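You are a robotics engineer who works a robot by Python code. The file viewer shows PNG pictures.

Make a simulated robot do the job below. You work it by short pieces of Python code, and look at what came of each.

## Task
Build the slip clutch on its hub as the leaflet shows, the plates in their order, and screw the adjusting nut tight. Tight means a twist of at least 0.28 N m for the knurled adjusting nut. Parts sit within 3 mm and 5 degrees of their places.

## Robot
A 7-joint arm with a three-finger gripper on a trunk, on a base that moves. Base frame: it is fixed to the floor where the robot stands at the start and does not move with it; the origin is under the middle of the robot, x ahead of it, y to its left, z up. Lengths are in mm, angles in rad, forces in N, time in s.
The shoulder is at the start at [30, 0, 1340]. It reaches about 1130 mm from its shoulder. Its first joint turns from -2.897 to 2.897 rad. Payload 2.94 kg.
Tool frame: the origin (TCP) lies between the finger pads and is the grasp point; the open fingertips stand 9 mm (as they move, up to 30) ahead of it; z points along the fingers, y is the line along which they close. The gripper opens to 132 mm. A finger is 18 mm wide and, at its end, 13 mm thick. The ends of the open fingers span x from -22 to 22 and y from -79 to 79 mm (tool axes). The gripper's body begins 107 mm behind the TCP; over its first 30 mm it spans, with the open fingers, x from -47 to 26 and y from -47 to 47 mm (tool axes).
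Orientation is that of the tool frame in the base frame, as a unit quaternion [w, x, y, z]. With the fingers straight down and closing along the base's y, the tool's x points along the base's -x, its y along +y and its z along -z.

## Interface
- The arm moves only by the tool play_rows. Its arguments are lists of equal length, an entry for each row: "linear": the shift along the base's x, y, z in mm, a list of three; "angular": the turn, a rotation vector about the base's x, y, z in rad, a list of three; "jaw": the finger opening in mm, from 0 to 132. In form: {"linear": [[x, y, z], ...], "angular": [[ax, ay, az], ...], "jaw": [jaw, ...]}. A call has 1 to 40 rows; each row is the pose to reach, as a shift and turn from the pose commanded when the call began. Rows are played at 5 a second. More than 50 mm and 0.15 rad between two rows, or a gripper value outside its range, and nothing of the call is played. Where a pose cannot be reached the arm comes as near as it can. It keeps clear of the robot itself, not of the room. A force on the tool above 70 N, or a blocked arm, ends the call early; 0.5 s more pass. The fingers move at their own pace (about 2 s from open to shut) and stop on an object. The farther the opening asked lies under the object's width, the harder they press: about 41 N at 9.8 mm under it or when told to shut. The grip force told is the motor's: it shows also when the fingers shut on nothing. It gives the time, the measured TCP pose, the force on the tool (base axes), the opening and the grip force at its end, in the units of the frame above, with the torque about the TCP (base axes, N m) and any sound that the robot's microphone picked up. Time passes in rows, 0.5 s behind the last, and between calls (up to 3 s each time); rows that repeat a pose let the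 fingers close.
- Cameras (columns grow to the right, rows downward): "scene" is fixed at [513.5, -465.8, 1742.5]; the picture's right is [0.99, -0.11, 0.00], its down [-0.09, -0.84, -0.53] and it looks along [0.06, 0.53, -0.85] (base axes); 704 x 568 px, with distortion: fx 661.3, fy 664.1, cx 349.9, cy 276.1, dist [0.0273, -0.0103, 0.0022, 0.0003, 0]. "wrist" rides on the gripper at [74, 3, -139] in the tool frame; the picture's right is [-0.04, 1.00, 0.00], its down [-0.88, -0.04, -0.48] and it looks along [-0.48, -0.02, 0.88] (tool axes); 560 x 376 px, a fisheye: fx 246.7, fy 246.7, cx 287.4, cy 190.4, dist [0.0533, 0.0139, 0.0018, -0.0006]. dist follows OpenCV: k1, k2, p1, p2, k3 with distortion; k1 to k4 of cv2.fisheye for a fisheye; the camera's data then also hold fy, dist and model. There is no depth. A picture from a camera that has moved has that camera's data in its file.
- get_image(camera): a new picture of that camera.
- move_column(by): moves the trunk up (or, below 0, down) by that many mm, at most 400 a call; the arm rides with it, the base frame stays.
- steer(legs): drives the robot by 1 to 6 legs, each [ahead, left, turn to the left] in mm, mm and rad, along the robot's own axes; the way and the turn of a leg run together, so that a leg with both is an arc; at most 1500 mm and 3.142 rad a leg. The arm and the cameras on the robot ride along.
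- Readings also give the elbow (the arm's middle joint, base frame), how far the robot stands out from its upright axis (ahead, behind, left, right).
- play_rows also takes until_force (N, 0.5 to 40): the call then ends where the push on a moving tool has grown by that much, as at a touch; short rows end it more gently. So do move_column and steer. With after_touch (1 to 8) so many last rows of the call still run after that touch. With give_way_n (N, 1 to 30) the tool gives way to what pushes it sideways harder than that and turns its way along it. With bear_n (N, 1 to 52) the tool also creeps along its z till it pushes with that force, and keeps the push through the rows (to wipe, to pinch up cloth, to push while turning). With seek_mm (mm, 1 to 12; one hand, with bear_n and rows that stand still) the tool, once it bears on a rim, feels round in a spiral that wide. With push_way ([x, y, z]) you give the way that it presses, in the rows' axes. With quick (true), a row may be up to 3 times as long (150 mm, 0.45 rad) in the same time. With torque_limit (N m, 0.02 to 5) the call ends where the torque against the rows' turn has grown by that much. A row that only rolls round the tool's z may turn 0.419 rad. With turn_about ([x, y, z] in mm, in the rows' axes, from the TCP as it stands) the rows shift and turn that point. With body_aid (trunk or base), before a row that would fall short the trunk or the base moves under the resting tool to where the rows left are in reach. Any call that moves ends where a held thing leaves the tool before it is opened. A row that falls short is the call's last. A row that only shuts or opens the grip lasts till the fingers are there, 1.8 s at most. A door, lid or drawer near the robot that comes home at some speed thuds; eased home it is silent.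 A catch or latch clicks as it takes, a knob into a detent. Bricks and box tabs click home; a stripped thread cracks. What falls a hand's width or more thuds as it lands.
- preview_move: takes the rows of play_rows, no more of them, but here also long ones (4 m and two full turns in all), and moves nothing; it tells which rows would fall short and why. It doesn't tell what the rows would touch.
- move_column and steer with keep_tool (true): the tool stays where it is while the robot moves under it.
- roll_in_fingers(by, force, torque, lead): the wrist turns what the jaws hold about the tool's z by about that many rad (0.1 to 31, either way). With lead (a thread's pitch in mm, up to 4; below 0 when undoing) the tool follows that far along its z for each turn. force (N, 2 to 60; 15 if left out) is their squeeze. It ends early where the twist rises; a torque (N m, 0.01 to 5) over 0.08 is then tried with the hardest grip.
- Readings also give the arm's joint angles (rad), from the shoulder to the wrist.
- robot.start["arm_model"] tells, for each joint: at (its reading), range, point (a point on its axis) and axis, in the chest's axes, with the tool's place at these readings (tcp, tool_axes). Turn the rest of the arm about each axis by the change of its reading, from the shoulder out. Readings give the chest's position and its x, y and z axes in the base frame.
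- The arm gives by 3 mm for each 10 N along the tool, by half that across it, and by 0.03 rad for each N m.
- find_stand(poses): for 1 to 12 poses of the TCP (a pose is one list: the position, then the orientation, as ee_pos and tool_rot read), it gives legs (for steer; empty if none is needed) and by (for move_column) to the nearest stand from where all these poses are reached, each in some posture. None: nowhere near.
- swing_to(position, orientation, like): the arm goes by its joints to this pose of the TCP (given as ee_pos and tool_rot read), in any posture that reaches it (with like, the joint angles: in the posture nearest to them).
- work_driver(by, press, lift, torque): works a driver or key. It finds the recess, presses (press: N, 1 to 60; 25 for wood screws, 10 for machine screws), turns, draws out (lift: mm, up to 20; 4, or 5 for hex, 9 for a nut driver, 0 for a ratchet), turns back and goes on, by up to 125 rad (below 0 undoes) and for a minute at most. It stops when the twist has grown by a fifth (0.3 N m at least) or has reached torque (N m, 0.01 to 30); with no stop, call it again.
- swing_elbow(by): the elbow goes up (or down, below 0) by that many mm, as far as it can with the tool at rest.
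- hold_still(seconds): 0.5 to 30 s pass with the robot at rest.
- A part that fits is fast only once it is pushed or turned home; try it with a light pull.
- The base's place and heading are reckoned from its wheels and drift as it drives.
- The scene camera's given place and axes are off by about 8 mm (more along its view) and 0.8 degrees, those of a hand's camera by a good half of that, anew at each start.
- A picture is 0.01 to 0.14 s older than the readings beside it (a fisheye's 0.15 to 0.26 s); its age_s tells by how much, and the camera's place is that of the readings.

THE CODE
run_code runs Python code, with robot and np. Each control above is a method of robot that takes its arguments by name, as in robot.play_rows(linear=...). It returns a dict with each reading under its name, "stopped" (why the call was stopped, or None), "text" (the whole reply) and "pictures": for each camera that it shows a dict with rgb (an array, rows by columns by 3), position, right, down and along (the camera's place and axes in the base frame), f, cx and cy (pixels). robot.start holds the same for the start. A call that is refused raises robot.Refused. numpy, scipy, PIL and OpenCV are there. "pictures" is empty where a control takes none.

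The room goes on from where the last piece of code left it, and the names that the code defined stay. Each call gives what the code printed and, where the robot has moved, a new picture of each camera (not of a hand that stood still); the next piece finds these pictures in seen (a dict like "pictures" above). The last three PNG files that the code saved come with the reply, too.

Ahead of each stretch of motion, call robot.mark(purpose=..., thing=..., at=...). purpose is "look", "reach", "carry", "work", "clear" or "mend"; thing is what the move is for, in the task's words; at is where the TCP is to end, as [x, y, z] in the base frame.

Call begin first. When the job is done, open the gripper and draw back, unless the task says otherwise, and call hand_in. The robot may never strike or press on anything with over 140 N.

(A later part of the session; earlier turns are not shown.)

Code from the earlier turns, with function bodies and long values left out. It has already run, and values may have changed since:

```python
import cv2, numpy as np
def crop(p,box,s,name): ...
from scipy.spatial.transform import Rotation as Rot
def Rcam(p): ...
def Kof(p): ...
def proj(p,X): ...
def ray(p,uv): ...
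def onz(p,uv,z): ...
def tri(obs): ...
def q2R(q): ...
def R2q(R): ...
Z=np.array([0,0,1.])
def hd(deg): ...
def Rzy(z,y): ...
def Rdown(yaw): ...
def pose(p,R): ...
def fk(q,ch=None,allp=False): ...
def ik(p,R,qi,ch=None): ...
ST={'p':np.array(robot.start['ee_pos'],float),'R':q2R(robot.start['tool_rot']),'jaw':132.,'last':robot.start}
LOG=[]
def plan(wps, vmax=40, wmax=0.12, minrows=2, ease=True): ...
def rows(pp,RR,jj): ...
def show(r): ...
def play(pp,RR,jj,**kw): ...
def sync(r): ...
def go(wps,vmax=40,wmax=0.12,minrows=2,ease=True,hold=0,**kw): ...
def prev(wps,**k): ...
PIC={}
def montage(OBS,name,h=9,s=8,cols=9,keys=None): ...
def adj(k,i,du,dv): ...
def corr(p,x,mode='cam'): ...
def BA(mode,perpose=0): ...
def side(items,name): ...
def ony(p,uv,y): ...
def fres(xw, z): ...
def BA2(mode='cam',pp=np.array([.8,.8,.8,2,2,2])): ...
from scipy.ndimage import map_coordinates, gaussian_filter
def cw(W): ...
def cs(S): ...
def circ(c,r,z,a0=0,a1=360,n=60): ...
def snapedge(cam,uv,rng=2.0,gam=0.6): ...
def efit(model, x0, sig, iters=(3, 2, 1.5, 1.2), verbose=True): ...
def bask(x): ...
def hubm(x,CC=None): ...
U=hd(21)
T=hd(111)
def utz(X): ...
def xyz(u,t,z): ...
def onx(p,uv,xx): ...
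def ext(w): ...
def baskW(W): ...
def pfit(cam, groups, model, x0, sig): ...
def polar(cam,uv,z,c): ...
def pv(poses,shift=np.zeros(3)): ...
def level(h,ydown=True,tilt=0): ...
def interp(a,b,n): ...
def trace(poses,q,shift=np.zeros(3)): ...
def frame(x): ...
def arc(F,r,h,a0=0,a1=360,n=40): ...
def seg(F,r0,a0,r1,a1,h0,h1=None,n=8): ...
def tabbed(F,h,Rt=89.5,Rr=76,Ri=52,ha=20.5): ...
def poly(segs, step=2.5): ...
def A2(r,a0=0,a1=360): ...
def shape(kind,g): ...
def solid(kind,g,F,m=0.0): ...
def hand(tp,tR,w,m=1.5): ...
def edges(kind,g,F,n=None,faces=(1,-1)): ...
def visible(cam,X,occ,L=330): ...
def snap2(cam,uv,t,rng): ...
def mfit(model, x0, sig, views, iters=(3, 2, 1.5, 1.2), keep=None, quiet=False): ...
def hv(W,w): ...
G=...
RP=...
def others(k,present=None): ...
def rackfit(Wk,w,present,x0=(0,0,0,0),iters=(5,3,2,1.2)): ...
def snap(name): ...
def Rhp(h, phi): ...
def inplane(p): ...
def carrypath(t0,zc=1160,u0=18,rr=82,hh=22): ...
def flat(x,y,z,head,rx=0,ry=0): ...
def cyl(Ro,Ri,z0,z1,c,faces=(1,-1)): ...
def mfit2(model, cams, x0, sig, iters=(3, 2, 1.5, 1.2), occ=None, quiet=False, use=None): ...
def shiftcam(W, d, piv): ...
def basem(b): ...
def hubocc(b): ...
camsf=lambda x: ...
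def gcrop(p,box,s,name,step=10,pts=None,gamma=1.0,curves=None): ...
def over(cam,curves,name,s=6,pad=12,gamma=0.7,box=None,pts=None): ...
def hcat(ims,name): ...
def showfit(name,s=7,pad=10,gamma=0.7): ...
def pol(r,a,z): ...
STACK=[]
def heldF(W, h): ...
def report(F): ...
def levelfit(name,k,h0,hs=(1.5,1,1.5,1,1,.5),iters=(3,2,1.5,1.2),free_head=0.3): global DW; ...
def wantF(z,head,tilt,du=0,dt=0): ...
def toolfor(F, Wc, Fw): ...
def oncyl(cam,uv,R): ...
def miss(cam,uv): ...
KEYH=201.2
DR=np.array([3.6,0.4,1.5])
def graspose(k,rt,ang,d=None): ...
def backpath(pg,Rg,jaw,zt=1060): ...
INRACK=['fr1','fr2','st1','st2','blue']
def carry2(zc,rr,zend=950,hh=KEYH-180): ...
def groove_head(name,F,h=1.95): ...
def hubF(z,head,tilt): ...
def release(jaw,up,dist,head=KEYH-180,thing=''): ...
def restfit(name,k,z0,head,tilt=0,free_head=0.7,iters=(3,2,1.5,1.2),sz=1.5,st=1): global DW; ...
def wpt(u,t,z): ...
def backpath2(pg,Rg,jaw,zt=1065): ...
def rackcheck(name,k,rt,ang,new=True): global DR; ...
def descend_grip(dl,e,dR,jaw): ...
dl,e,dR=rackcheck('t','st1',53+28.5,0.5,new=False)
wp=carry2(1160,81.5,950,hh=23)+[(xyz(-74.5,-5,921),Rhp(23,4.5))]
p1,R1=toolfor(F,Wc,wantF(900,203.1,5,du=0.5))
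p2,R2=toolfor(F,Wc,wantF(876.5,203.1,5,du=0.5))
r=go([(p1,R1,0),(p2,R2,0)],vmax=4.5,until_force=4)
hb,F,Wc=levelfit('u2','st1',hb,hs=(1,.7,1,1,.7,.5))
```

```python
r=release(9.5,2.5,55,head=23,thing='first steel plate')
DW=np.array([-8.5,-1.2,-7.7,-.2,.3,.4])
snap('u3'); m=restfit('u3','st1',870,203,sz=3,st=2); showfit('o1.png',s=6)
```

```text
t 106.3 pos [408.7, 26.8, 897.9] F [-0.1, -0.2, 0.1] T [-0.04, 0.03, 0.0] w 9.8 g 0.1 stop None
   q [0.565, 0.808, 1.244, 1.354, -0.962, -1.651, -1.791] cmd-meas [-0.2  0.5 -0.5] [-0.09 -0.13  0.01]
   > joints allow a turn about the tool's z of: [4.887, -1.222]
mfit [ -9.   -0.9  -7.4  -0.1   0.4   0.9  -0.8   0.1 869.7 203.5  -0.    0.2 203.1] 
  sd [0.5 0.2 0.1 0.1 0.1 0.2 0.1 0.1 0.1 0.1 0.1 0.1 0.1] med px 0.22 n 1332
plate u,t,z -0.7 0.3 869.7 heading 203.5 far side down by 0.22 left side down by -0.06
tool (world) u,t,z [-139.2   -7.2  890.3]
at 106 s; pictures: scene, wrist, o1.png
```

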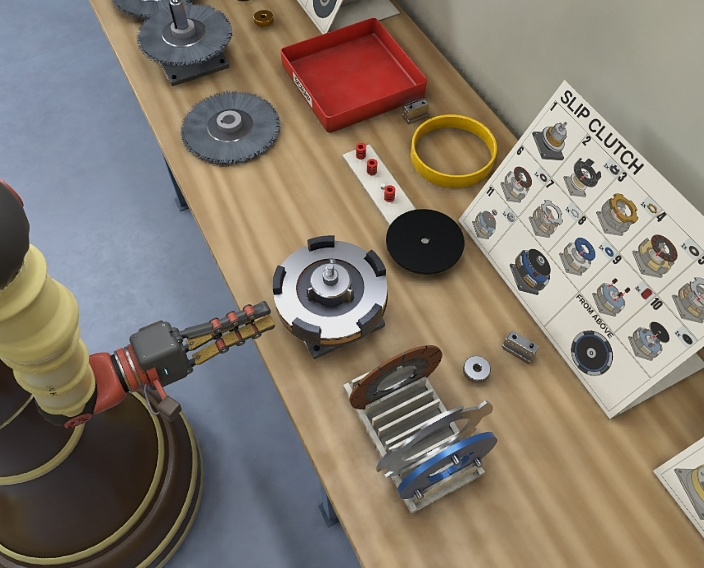

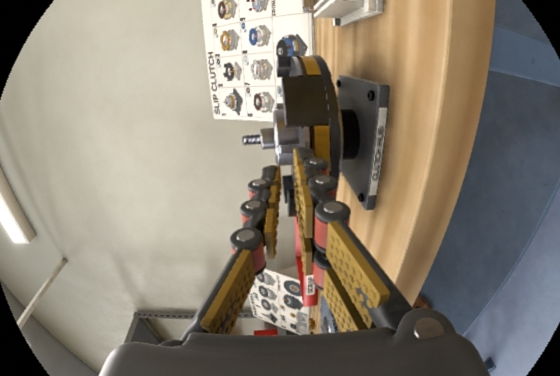

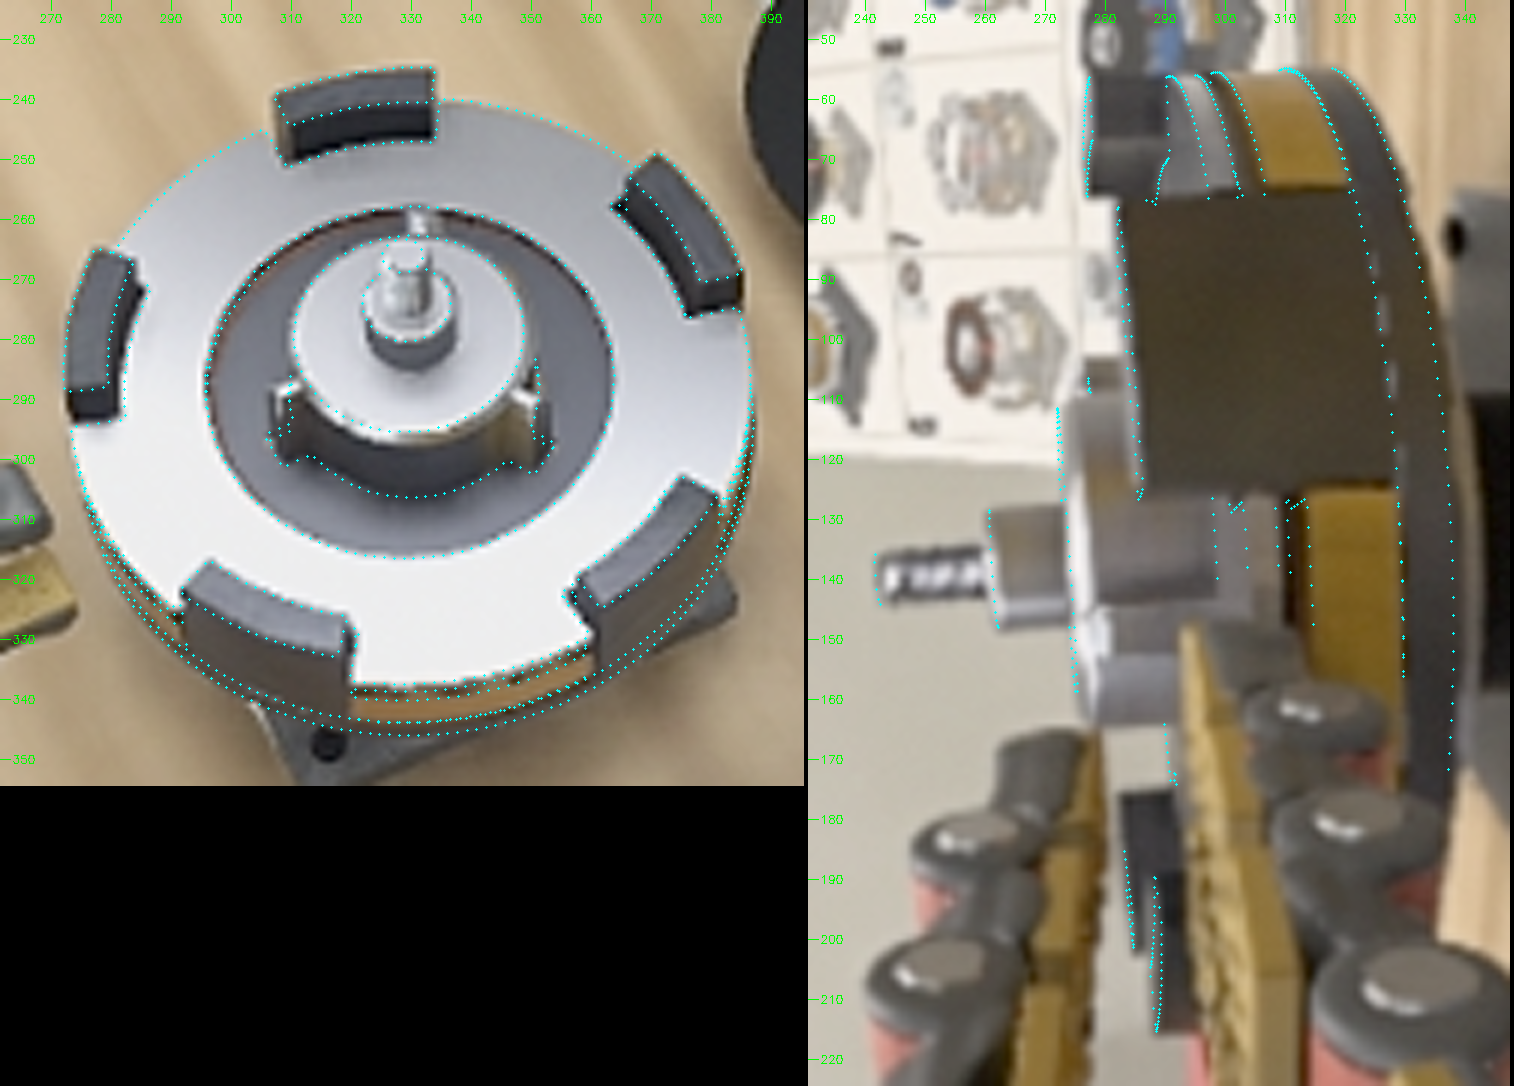

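```python
STACK.append(m); DR=np.array([3,-1.5,1])
pg,Rg,e=graspose('fr2',120,6)
robot.mark(purpose='reach',thing='second friction plate',at=[float(v) for v in pg-45*e])
wp=backpath(pg,Rg,16); prev(wp)
r=go(wp,hold=1)
dl,e,dR=rackcheck('v','fr2',46+28.5,6); showfit('o1.png',s=5)
```

```text
23 would fall short: row 12 (row 12: the arm can't take that pose from this posture; short by 5.0 mm and 0.035 rad; another posture of the arm reaches the last pose; with body_aid the robot looks for a place from which the rows are in reach)
t 109.7 pos [531.5, -37.9, 1058.4] F [0.4, 0.2, 0.2] T [0.0, -0.01, 0.01] w 15.8 g 0.0 stop None
   q [0.176, 0.389, 0.408, 1.909, 0.255, -0.037, -1.794] cmd-meas [ 91.2 -43.4 -62.7] [ 13.05  25.21 -57.31]
   > out of reach, approached as far as the arm can: row 12 (row 12: the arm can't take that pose from this posture; short by 5.0 mm and 0.035 rad)
   > joints allow a turn about the tool's z of: [6.283, -1.396]
rack [ 3.8 -3.9  0.3 -0.4] 240
move along e -100.8 side u,t 77.3 -76.8 turn [ 13.05  25.35 -57.36]
at 110 s; pictures: scene, wrist, o1.png
```

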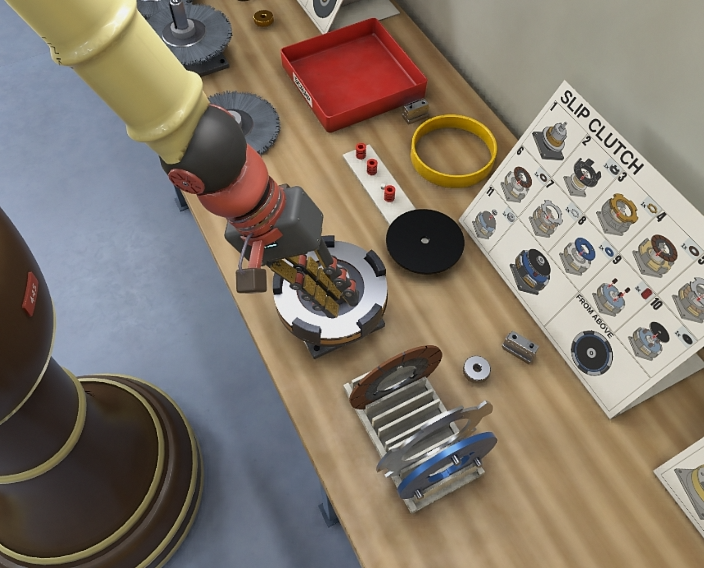

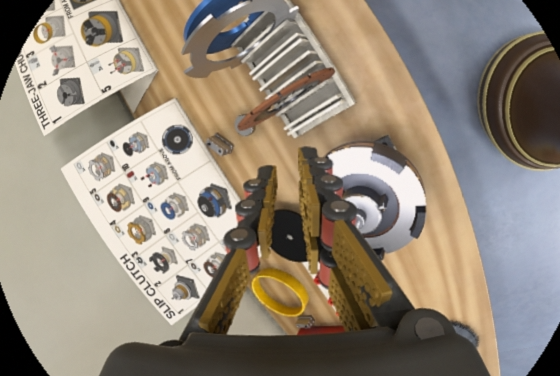

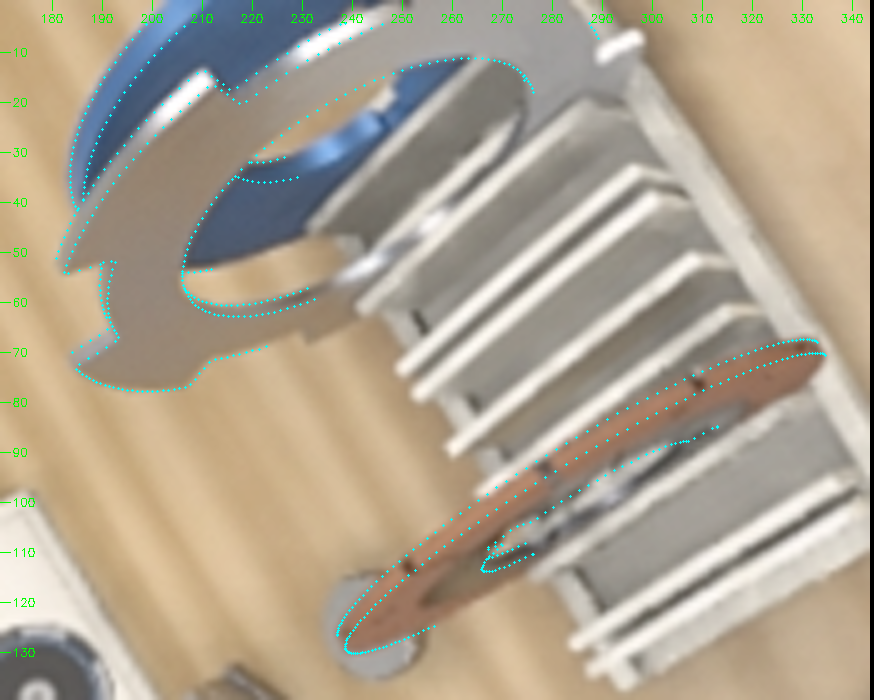

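```python
def play(pp,RR,jj,**kw):
    pp=list(pp);RR=list(RR);jj=list(jj)
    while pp:
        a,b,c=pp[:40],RR[:40],jj[:40]; pp,RR,jj=pp[40:],RR[40:],jj[40:]
        r=robot.play_rows(**rows(a,b,c),**kw)
        ST['p']=np.array(a[-1],float);ST['R']=np.array(b[-1]);ST['jaw']=float(c[-1]);ST['last']=r;LOG.append(r)
        show(r)
        if r['stopped'] or 'bear_n' in kw or 'give_way_n' in kw or 'out of reach' in r['text']:
            sync(r); break
    return r
def okpath(wps,**k):
    pp,RR,jj=plan(wps,**k); assert len(pp)<=40,len(pp)
    t=robot.preview_move(**rows(pp,RR,jj))['text']; return t.startswith('every row'),t
def gosafe(wps,hold=1,vmax=40,wmax=.12,**kw):
    # tries small changes of heading at the in-between points until the preview is clean
    for dh in (0,1.5,-1.5,3,-3,5):
      for f in (1,.93,.86):
        w=[(a[0],Rot.from_euler('z',dh,degrees=True).as_matrix()@a[1])+tuple(a[2:]) if (a[1] is not None and 15<np.degrees(np.arcsin(-a[1][2,2]))<80 and i<len(wps)-1) else a for i,a in enumerate(wps)]
        ok,t=okpath(w,vmax=vmax*f,wmax=wmax*f)
        if ok: print('path ok',dh,f); return go(w,vmax=vmax*f,wmax=wmax*f,hold=hold,**kw)
    raise RuntimeError(t)
sync(ST['last']); DR=np.array([3,-1.5,1]); pg,Rg,e=graspose('fr2',122,6)
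r=gosafe(wp[3:-1]+[(pg,Rg,16)])
ST['R']=q2R(r['tool_rot']); ST['p']=np.array(r['ee_pos'])
dl,e,dR=rackcheck('v','fr2',46+28.5,6); showfit('o1.png',s=5)
```

```text
path ok 3 1
t 114.0 pos [620.9, -81.2, 1000.2] F [-0.1, 0.0, -0.3] T [0.01, -0.01, 0.01] w 15.8 g 0.1 stop None
   q [0.194, 0.953, 0.175, 1.229, -0.08, 0.867, -0.51] cmd-meas [ 2.  -0.1 -2.5] [ 0.38  0.   -0.18]
   > joints allow a turn about the tool's z of: [3.491, -2.443]
rack [ 3.2 -0.5  1.8  0. ] 320
move along e -48.9 side u,t 1.9 -0.5 turn [ 0.44  0.07 -0.23]
at 114 s; pictures: scene, wrist, o1.png
```

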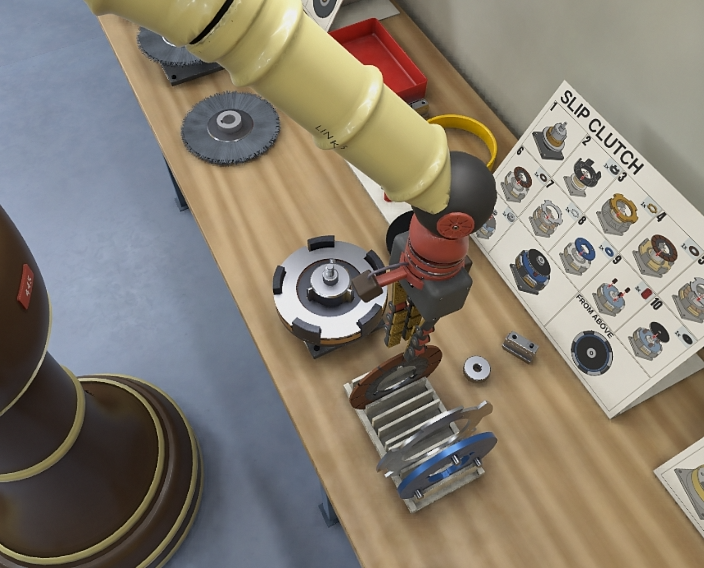

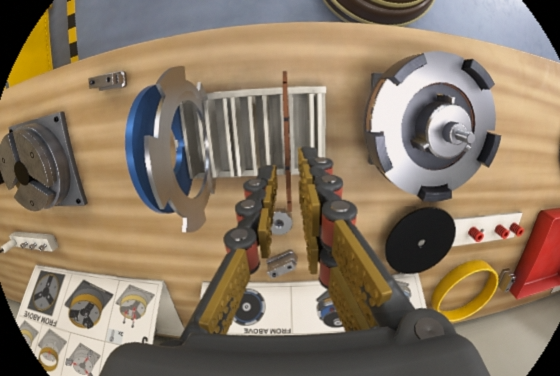

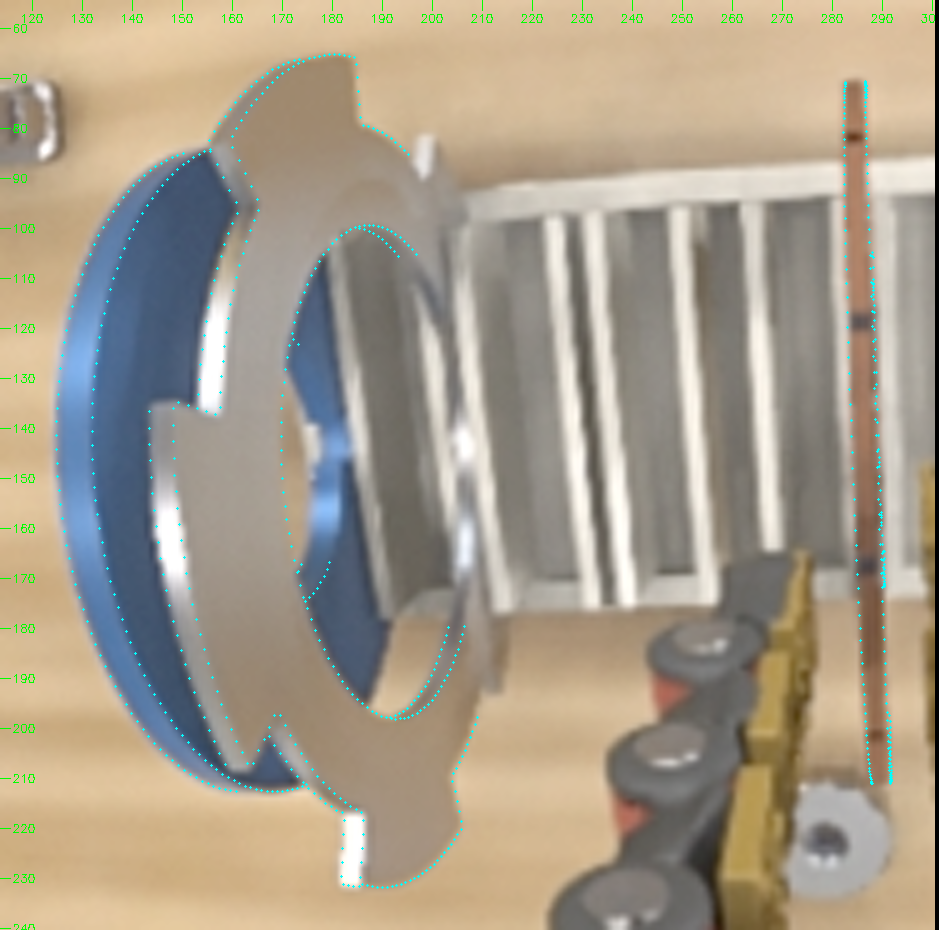

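```python
r=descend_grip(dl,e,dR,16)
assert not r['stopped'] and 2.5<r['gripper_width']<6
INRACK.remove('fr2')
robot.mark(purpose='carry',thing='second friction plate',at=[float(v) for v in xyz(-68,-1,899)])
wp=carry2(1105,74.5,945,hh=20.6)+[(xyz(-67.8,-1,915),Rhp(20.6,2))]
r=gosafe(wp,vmax=34,wmax=.11)
DW=np.array([-7.3,-1,-8,-.3,.3,.2])
snap('v1'); hb,F,Wc=levelfit('v1','fr2',[0,0.5,75.3,0.5,-.5,0],hs=(1.5,.7,1.5,1.5,.7,.5),iters=(4,3,2,1.5,1.2)); gh=groove_head('v1',F); showfit('o1.png',s=6)
```

```text
t 116.5 pos [617.7, -81.8, 949.3] F [-0.7, -0.5, 0.6] T [0.0, -0.02, -0.02] w 15.8 g 0.0 stop None
   q [0.199, 1.023, 0.194, 1.19, -0.073, 0.817, -0.518] cmd-meas [ 0.5 -1.3  2.1] [-0.01 -0.02 -0.21]
   > joints allow a turn about the tool's z of: [3.491, -2.443]
t 117.8 pos [618.1, -81.6, 949.7] F [-0.2, 0.2, 0.3] T [0.0, 0.0, 0.04] w 3.7 g 39.6 stop None
   q [0.199, 1.021, 0.195, 1.192, -0.073, 0.817, -0.518] cmd-meas [ 0.1 -1.5  1.7] [-0.01 -0.02 -0.21]
   > mean force: [-0.08, -0.03, 0.25]
   > joints allow a turn about the tool's z of: [3.491, -2.443]
path ok 0 1
t 124.4 pos [464.7, 57.0, 914.8] F [0.5, 0.1, -2.9] T [-0.05, 0.2, 0.01] w 3.7 g 38.8 stop None
   q [0.365, 0.887, 1.038, 1.482, -0.737, -1.726, -1.747] cmd-meas [ 0.3 -2.2  0.2] [ 0.08 -0.55 -0.38]
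   > joints allow a turn about the tool's z of: [4.712, -1.396]
mfit [ -6.5  -1.7  -5.8   0.2   0.2   0.5   1.2   1.   73.4   0.   -0.7   0.  203.1] 
  sd [0.2 0.1 0.1 0.1 0.  0.1 0.1 0.1 0.2 0.3 0.1 0.1 0.1] med px 0.28 n 1388
plate u,t,z -0.8 1.4 904.8 heading 201.3 far side down by 3.4 left side down by -0.36
tool (world) u,t,z [-74.1   2.2 909.3]
[-0.   0.3  0.3  0.1  0.3  0.5  0.2 -0.1] heading by grooves 201.52
at 124 s; pictures: scene, wrist, o1.png
```

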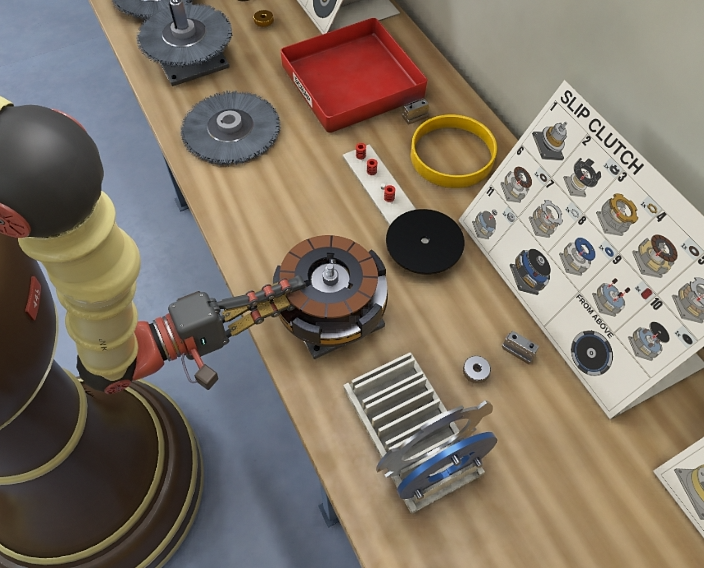

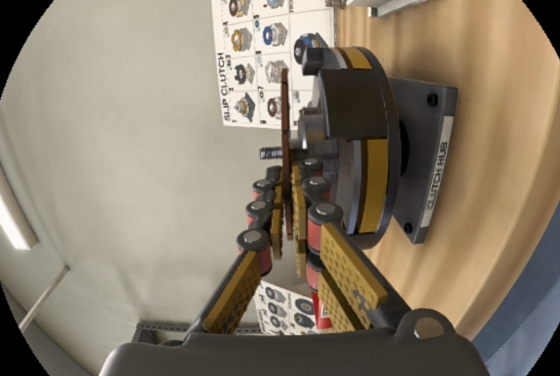

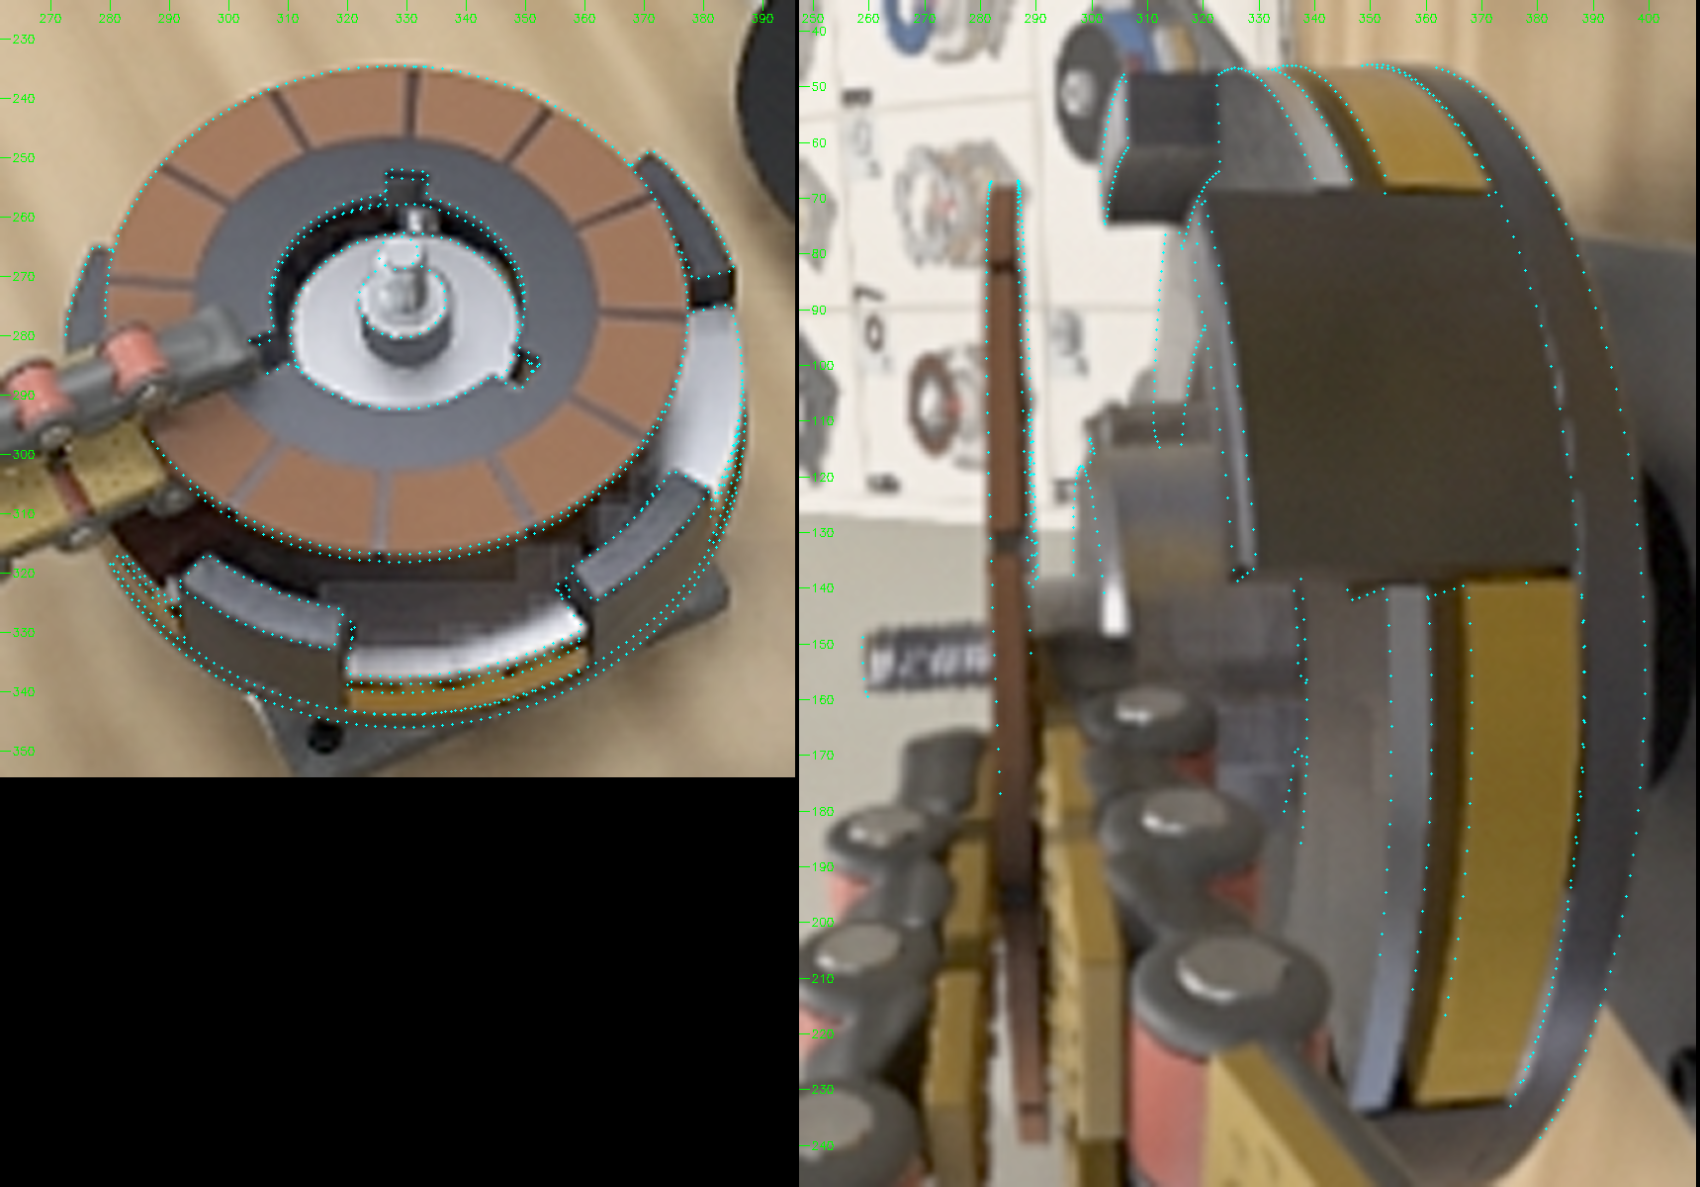

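```python
def byhead(F,gh): return (F[0],Rot.from_euler('z',gh-np.degrees(np.arctan2(F[1][1,0],F[1][0,0]))%360,degrees=True).as_matrix()@F[1])
Fc=byhead(F,gh)
wps=[toolfor(Fc,Wc,wantF(z,200.9,tl,du=0.6,dt=-0.5))+(0,) for z,tl in ((899,3.2),(890,3.2),(885.8,5.2))]
r=go(wps,vmax=3.5,wmax=.02,until_force=6)
snap('v2'); hb,F,Wc=levelfit('v2','fr2',hb,hs=(1,.7,1,1,.7,.5)); gh=groove_head('v2',F); hcat([gcrop(PIC['v2'][1],(295,245,370,315),11,None,gamma=.7),gcrop(PIC['v2'][0],(240,50,360,220),5,None,gamma=.7)],'o1.png')
```

```text
t 126.4 pos [465.0, 55.6, 899.6] F [0.4, 1.5, -1.6] T [-0.07, 0.19, 0.1] w 3.7 g 39.2 stop stopped in row 8: the force on the tool changed by as much as was asked; the commanded pose now lies on the row's line, as far along as the tool got
   q [0.365, 0.929, 1.037, 1.438, -0.73, -1.73, -1.751] cmd-meas [ 1.8 -1.3 -1.3] [-0.68  1.32 -0.46]
   > joints allow a turn about the tool's z of: [4.712, -1.222]
   > stopped in row 8: the force on the tool changed by as much as was asked; the commanded pose now lies on the row's line, as far along as the tool got
mfit [ -7.6  -2.2  -7.5  -0.1   0.2   0.6   0.5   0.2  74.7  -0.3  -0.5   0.5 203.1] 
  sd [0.3 0.1 0.1 0.1 0.1 0.1 0.1 0.1 0.3 0.4 0.1 0.1 0.1] med px 0.25 n 1299
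plate u,t,z 0.6 -1.4 889.1 heading 200.6 far side down by 3.17 left side down by -0.33
tool (world) u,t,z [-74.1  -0.9 892.7]
[0.5 0.7 0.8 0.5 0.8 1.  0.8 0.4] heading by grooves 201.31
at 126 s; pictures: scene, wrist, o1.png
```

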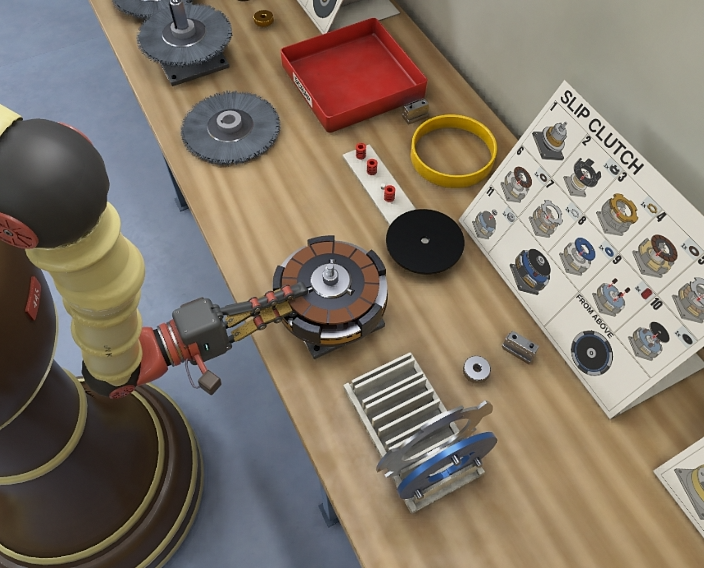

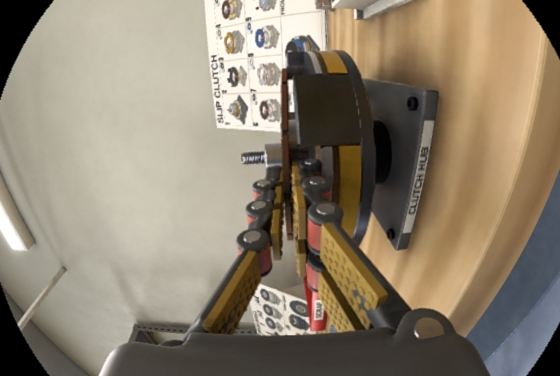

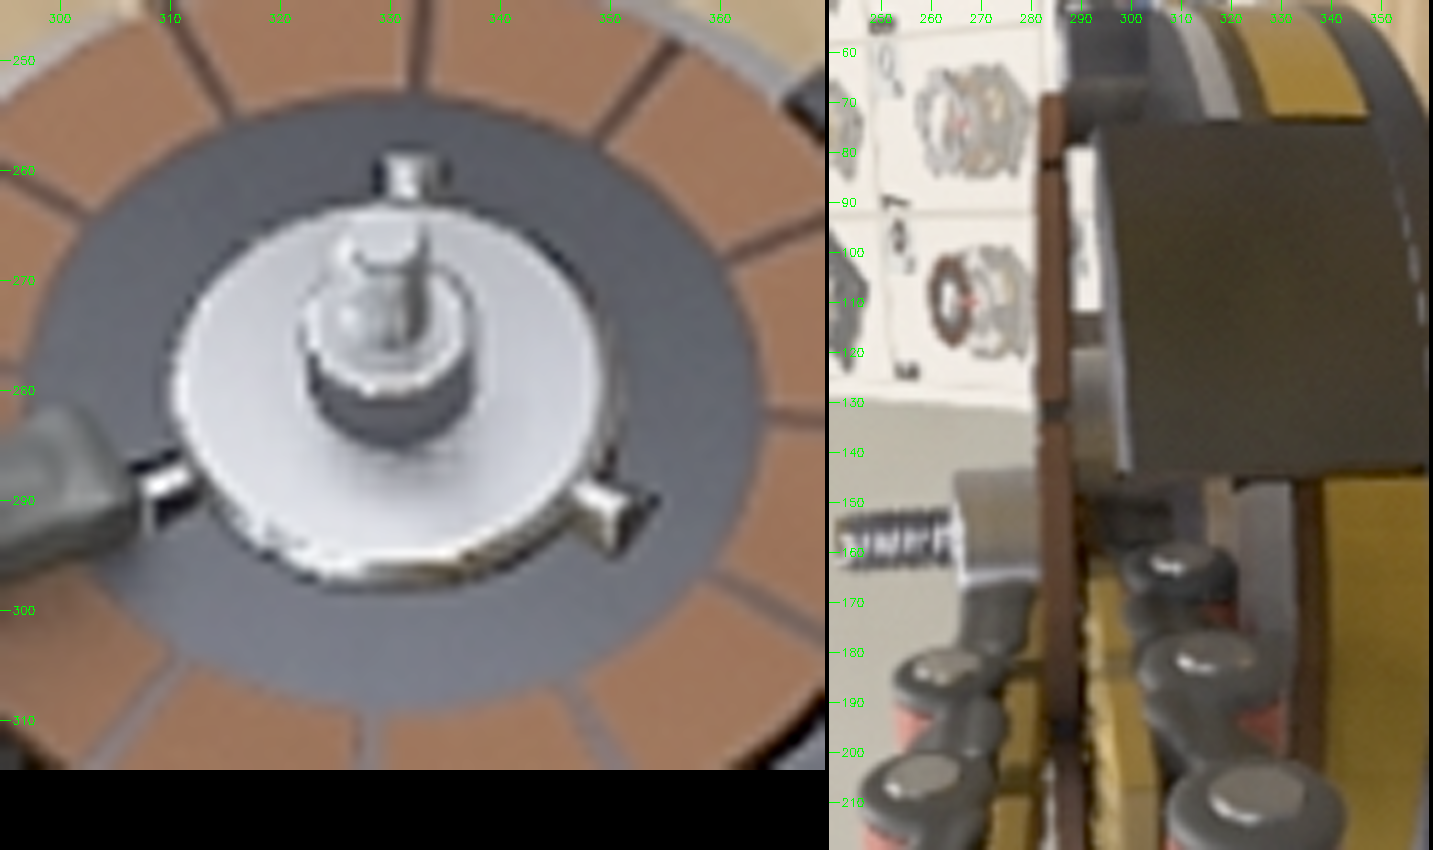

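```python
R1=Rot.from_rotvec(np.radians(2.2)*hd(111)).as_matrix()@ST['R']
r=go([(ST['p']+0.6*T+0.2*Z+0.2*U,R1,0)],vmax=3,wmax=.013,minrows=3,ease=False,hold=1,until_force=6)
snap('v3'); hb,F,Wc=levelfit('v3','fr2',hb,hs=(1,.7,1,1,.7,.5))
if F[0][2]<887.8:
    r=release(7.5,1.2,58,thing='second friction plate')
    DW=np.array([-8.5,-1.5,-7.5,-.2,.3,.6]); snap('v4')
    hcat([gcrop(PIC['v4'][1],(260,225,400,355),6,None,gamma=.7),gcrop(PIC['v4'][0],(240,50,360,220),5,None,gamma=.7)],'o1.png')
```

```text
t 127.4 pos [465.6, 55.3, 899.8] F [-2.3, 0.4, -3.1] T [-0.06, 0.18, 0.15] w 3.7 g 38.6 stop None
   q [0.36, 0.892, 1.035, 1.477, -0.712, -1.681, -1.752] cmd-meas [-0.6  0.9  0. ] [ 0.61 -0.49  0.22]
   > joints allow a turn about the tool's z of: [4.712, -1.222]
mfit [ -9.   -1.6  -7.6   0.1   0.4   0.7   0.3   0.4  75.3   0.8  -0.5   0.3 203.1] 
  sd [0.3 0.1 0.1 0.1 0.1 0.1 0.1 0.1 0.3 0.5 0.1 0.1 0.1] med px 0.27 n 1360
plate u,t,z 0.6 -0.7 885.9 heading 201.6 far side down by 5.97 left side down by 0.07
tool (world) u,t,z [-74.4  -0.1 893.5]
t 130.3 pos [412.7, 33.6, 901.7] F [-0.3, -0.9, -0.4] T [0.0, 0.0, 0.0] w 8.0 g 0.0 stop None
   q [0.504, 0.876, 1.094, 1.511, -0.86, -1.705, -1.838] cmd-meas [-1.8  1.7 -0.7] [ 0.52 -0.62  0.22]
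   > joints allow a turn about the tool's z of: [4.887, -1.222]
at 130 s; pictures: scene, wrist, o1.png
```

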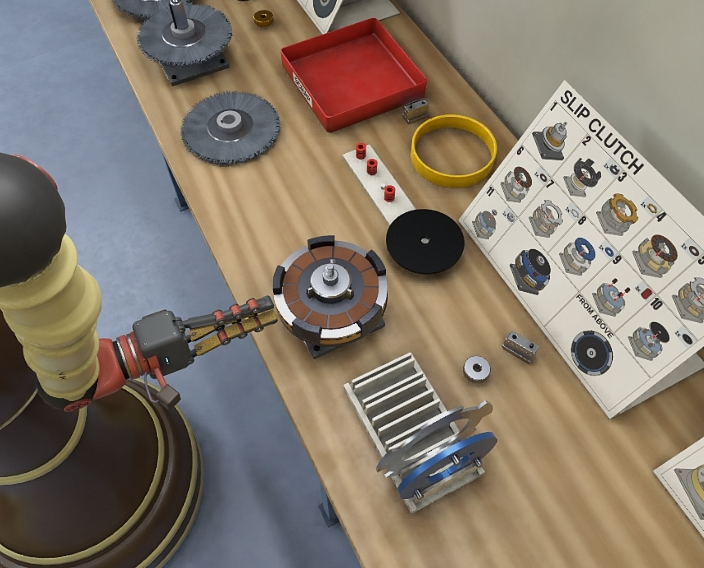

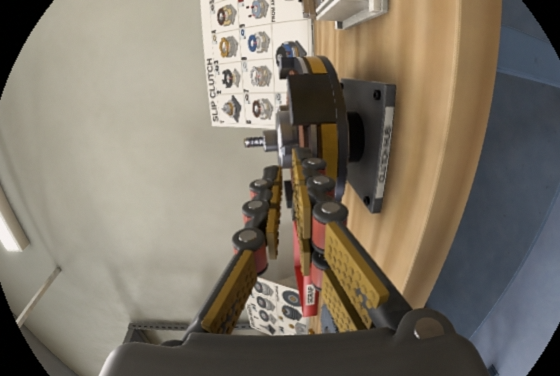

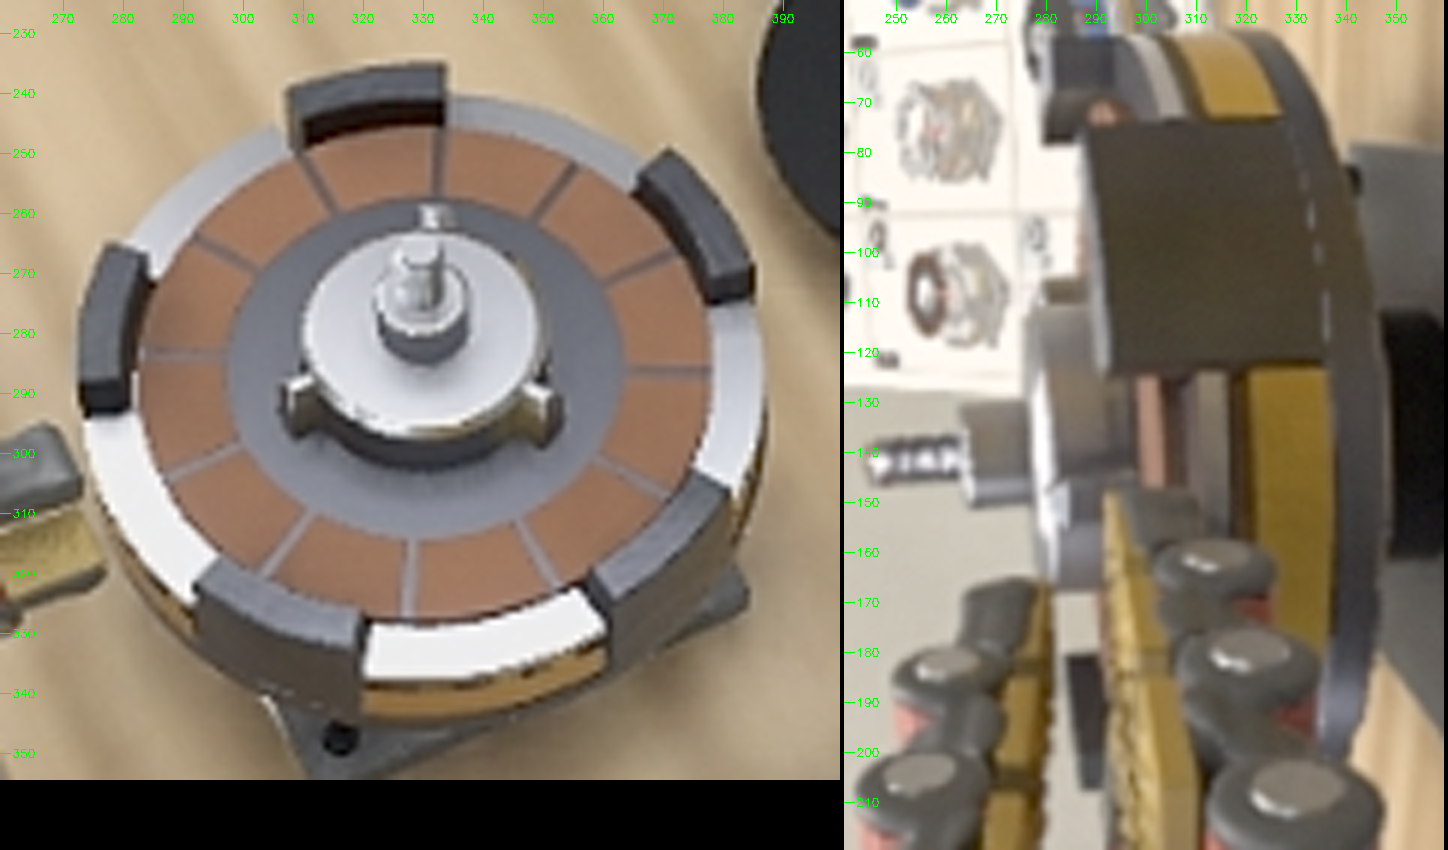

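```python
m=restfit('v4','fr2',874,KEYH,sz=3,st=2); assert abs(m[2][0][2]-874)<1.5; STACK.append(m)
ST['R']=q2R(ST['last']['tool_rot']); ST['p']=np.array(ST['last']['ee_pos'])-Z*1
DR=np.array([3,1,0.5]); pg,Rg,e=graspose('st2',53+28.5+52,0.5)
robot.mark(purpose='reach',thing='second steel plate',at=[float(v) for v in pg-52*e])
r=gosafe(backpath(pg,Rg,16,1068))
dl,e,dR=rackcheck('w','st2',53+28.5,0.5); showfit('o1.png',s=5)
```

```text
mfit [ -7.6  -0.   -5.6  -0.1   0.4   0.6   0.3  -0.1 873.8 201.1   0.2   0.2 203.1] 
  sd [0.4 0.2 0.1 0.1 0.1 0.1 0.1 0.1 0.1 0.5 0.1 0.1 0.1] med px 0.23 n 1366
plate u,t,z 0.2 -0.2 873.8 heading 201.1 far side down by 0.08 left side down by -0.29
tool (world) u,t,z [-130.8   -1.3  895.5]
path ok 0 1
t 136.6 pos [650.2, -180.1, 1022.7] F [0.4, -0.4, -0.3] T [0.0, -0.01, -0.01] w 15.9 g 0.0 stop None
   q [0.335, 1.018, 0.04, 1.171, -0.009, 0.911, -0.698] cmd-meas [-0.5 -1.7 -1.7] [-0.    0.15 -0.  ]
   > joints allow a turn about the tool's z of: [3.665, -2.269]
rack [2.4 1.5 1.6 0. ] 257
move along e -53.6 side u,t -0.7 -0.7 turn [ 0.1  -0.06  0.06]
at 137 s; pictures: scene, wrist, o1.png
```

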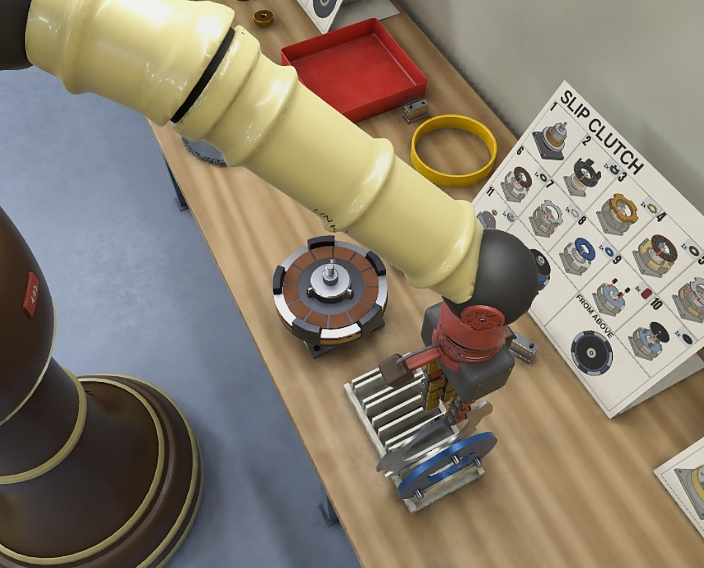

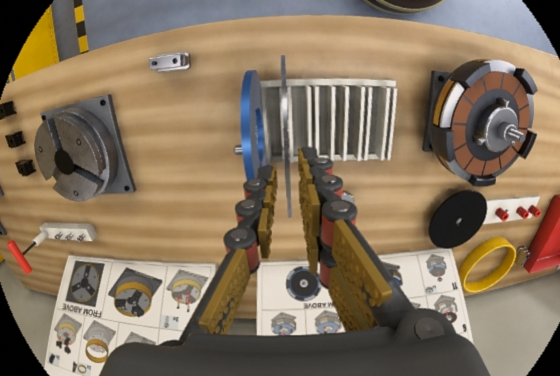

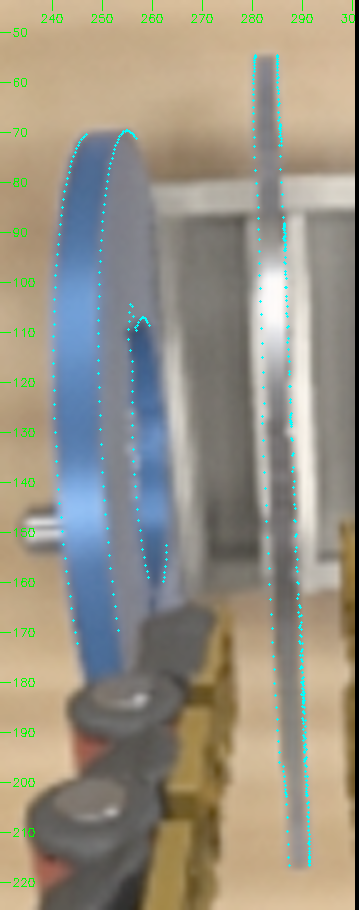

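```python
r=descend_grip(dl,e,dR,16)
assert not r['stopped'] and 2.5<r['gripper_width']<6
INRACK.remove('st2')
robot.mark(purpose='carry',thing='second steel plate',at=[float(v) for v in xyz(-75,-5,902)])
wp=carry2(1145,81.5,950,hh=22.7)+[(xyz(-74.5,-4.7,921),Rhp(22.7,5.3))]
r=gosafe(wp,vmax=34,wmax=.11)
DW=np.array([-7.5,-1,-7.5,-.2,.4,.3])
snap('w1'); hb,F,Wc=levelfit('w1','st2',[0,0.5,82,0,0,0],hs=(1.5,.7,1.5,1.5,.7,.5),iters=(4,3,2,1.5,1.2)); showfit('o1.png',s=6)
```

```text
t 139.4 pos [650.4, -182.0, 969.3] F [0.3, 0.2, -0.2] T [0.03, 0.05, -0.01] w 15.9 g 0.1 stop None
   q [0.337, 1.087, 0.066, 1.134, -0.009, 0.853, -0.698] cmd-meas [-1.5 -1.1 -2. ] [ 0.11 -0.02  0.06]
   > joints allow a turn about the tool's z of: [3.665, -2.269]
t 140.7 pos [648.1, -181.6, 969.3] F [-1.0, 0.3, -0.4] T [0.05, 0.02, -0.01] w 3.7 g 39.0 stop None
   q [0.337, 1.089, 0.066, 1.134, -0.005, 0.855, -0.7] cmd-meas [ 0.8 -1.5 -2. ] [ 0.04 -0.27  0.06]
   > mean force: [-0.02, 0.19, -0.09]
   > joints allow a turn about the tool's z of: [3.665, -2.269]
path ok 0 1
t 147.5 pos [459.9, 51.6, 921.5] F [0.6, 0.8, -3.8] T [-0.12, 0.24, -0.03] w 3.7 g 38.7 stop None
   q [0.41, 0.888, 0.953, 1.576, -0.803, -1.67, -1.77] cmd-meas [ 0.1 -2.7 -0.5] [ 0.1  -0.23  0.13]
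   > joints allow a turn about the tool's z of: [4.887, -1.396]
mfit [ -7.8   0.6  -5.1   0.2   0.5   0.4   1.6   0.7  80.7   0.1  -0.   -0.5 203.1] 
  sd [0.2 0.1 0.1 0.1 0.  0.1 0.1 0.1 0.2 0.1 0.  0.1 0.1] med px 0.26 n 1669
plate u,t,z -1.0 -0.1 909.2 heading 203.0 far side down by 5.92 left side down by 0.42
tool (world) u,t,z [-81.2  -1.2 918.2]
at 148 s; pictures: scene, wrist, o1.png
```

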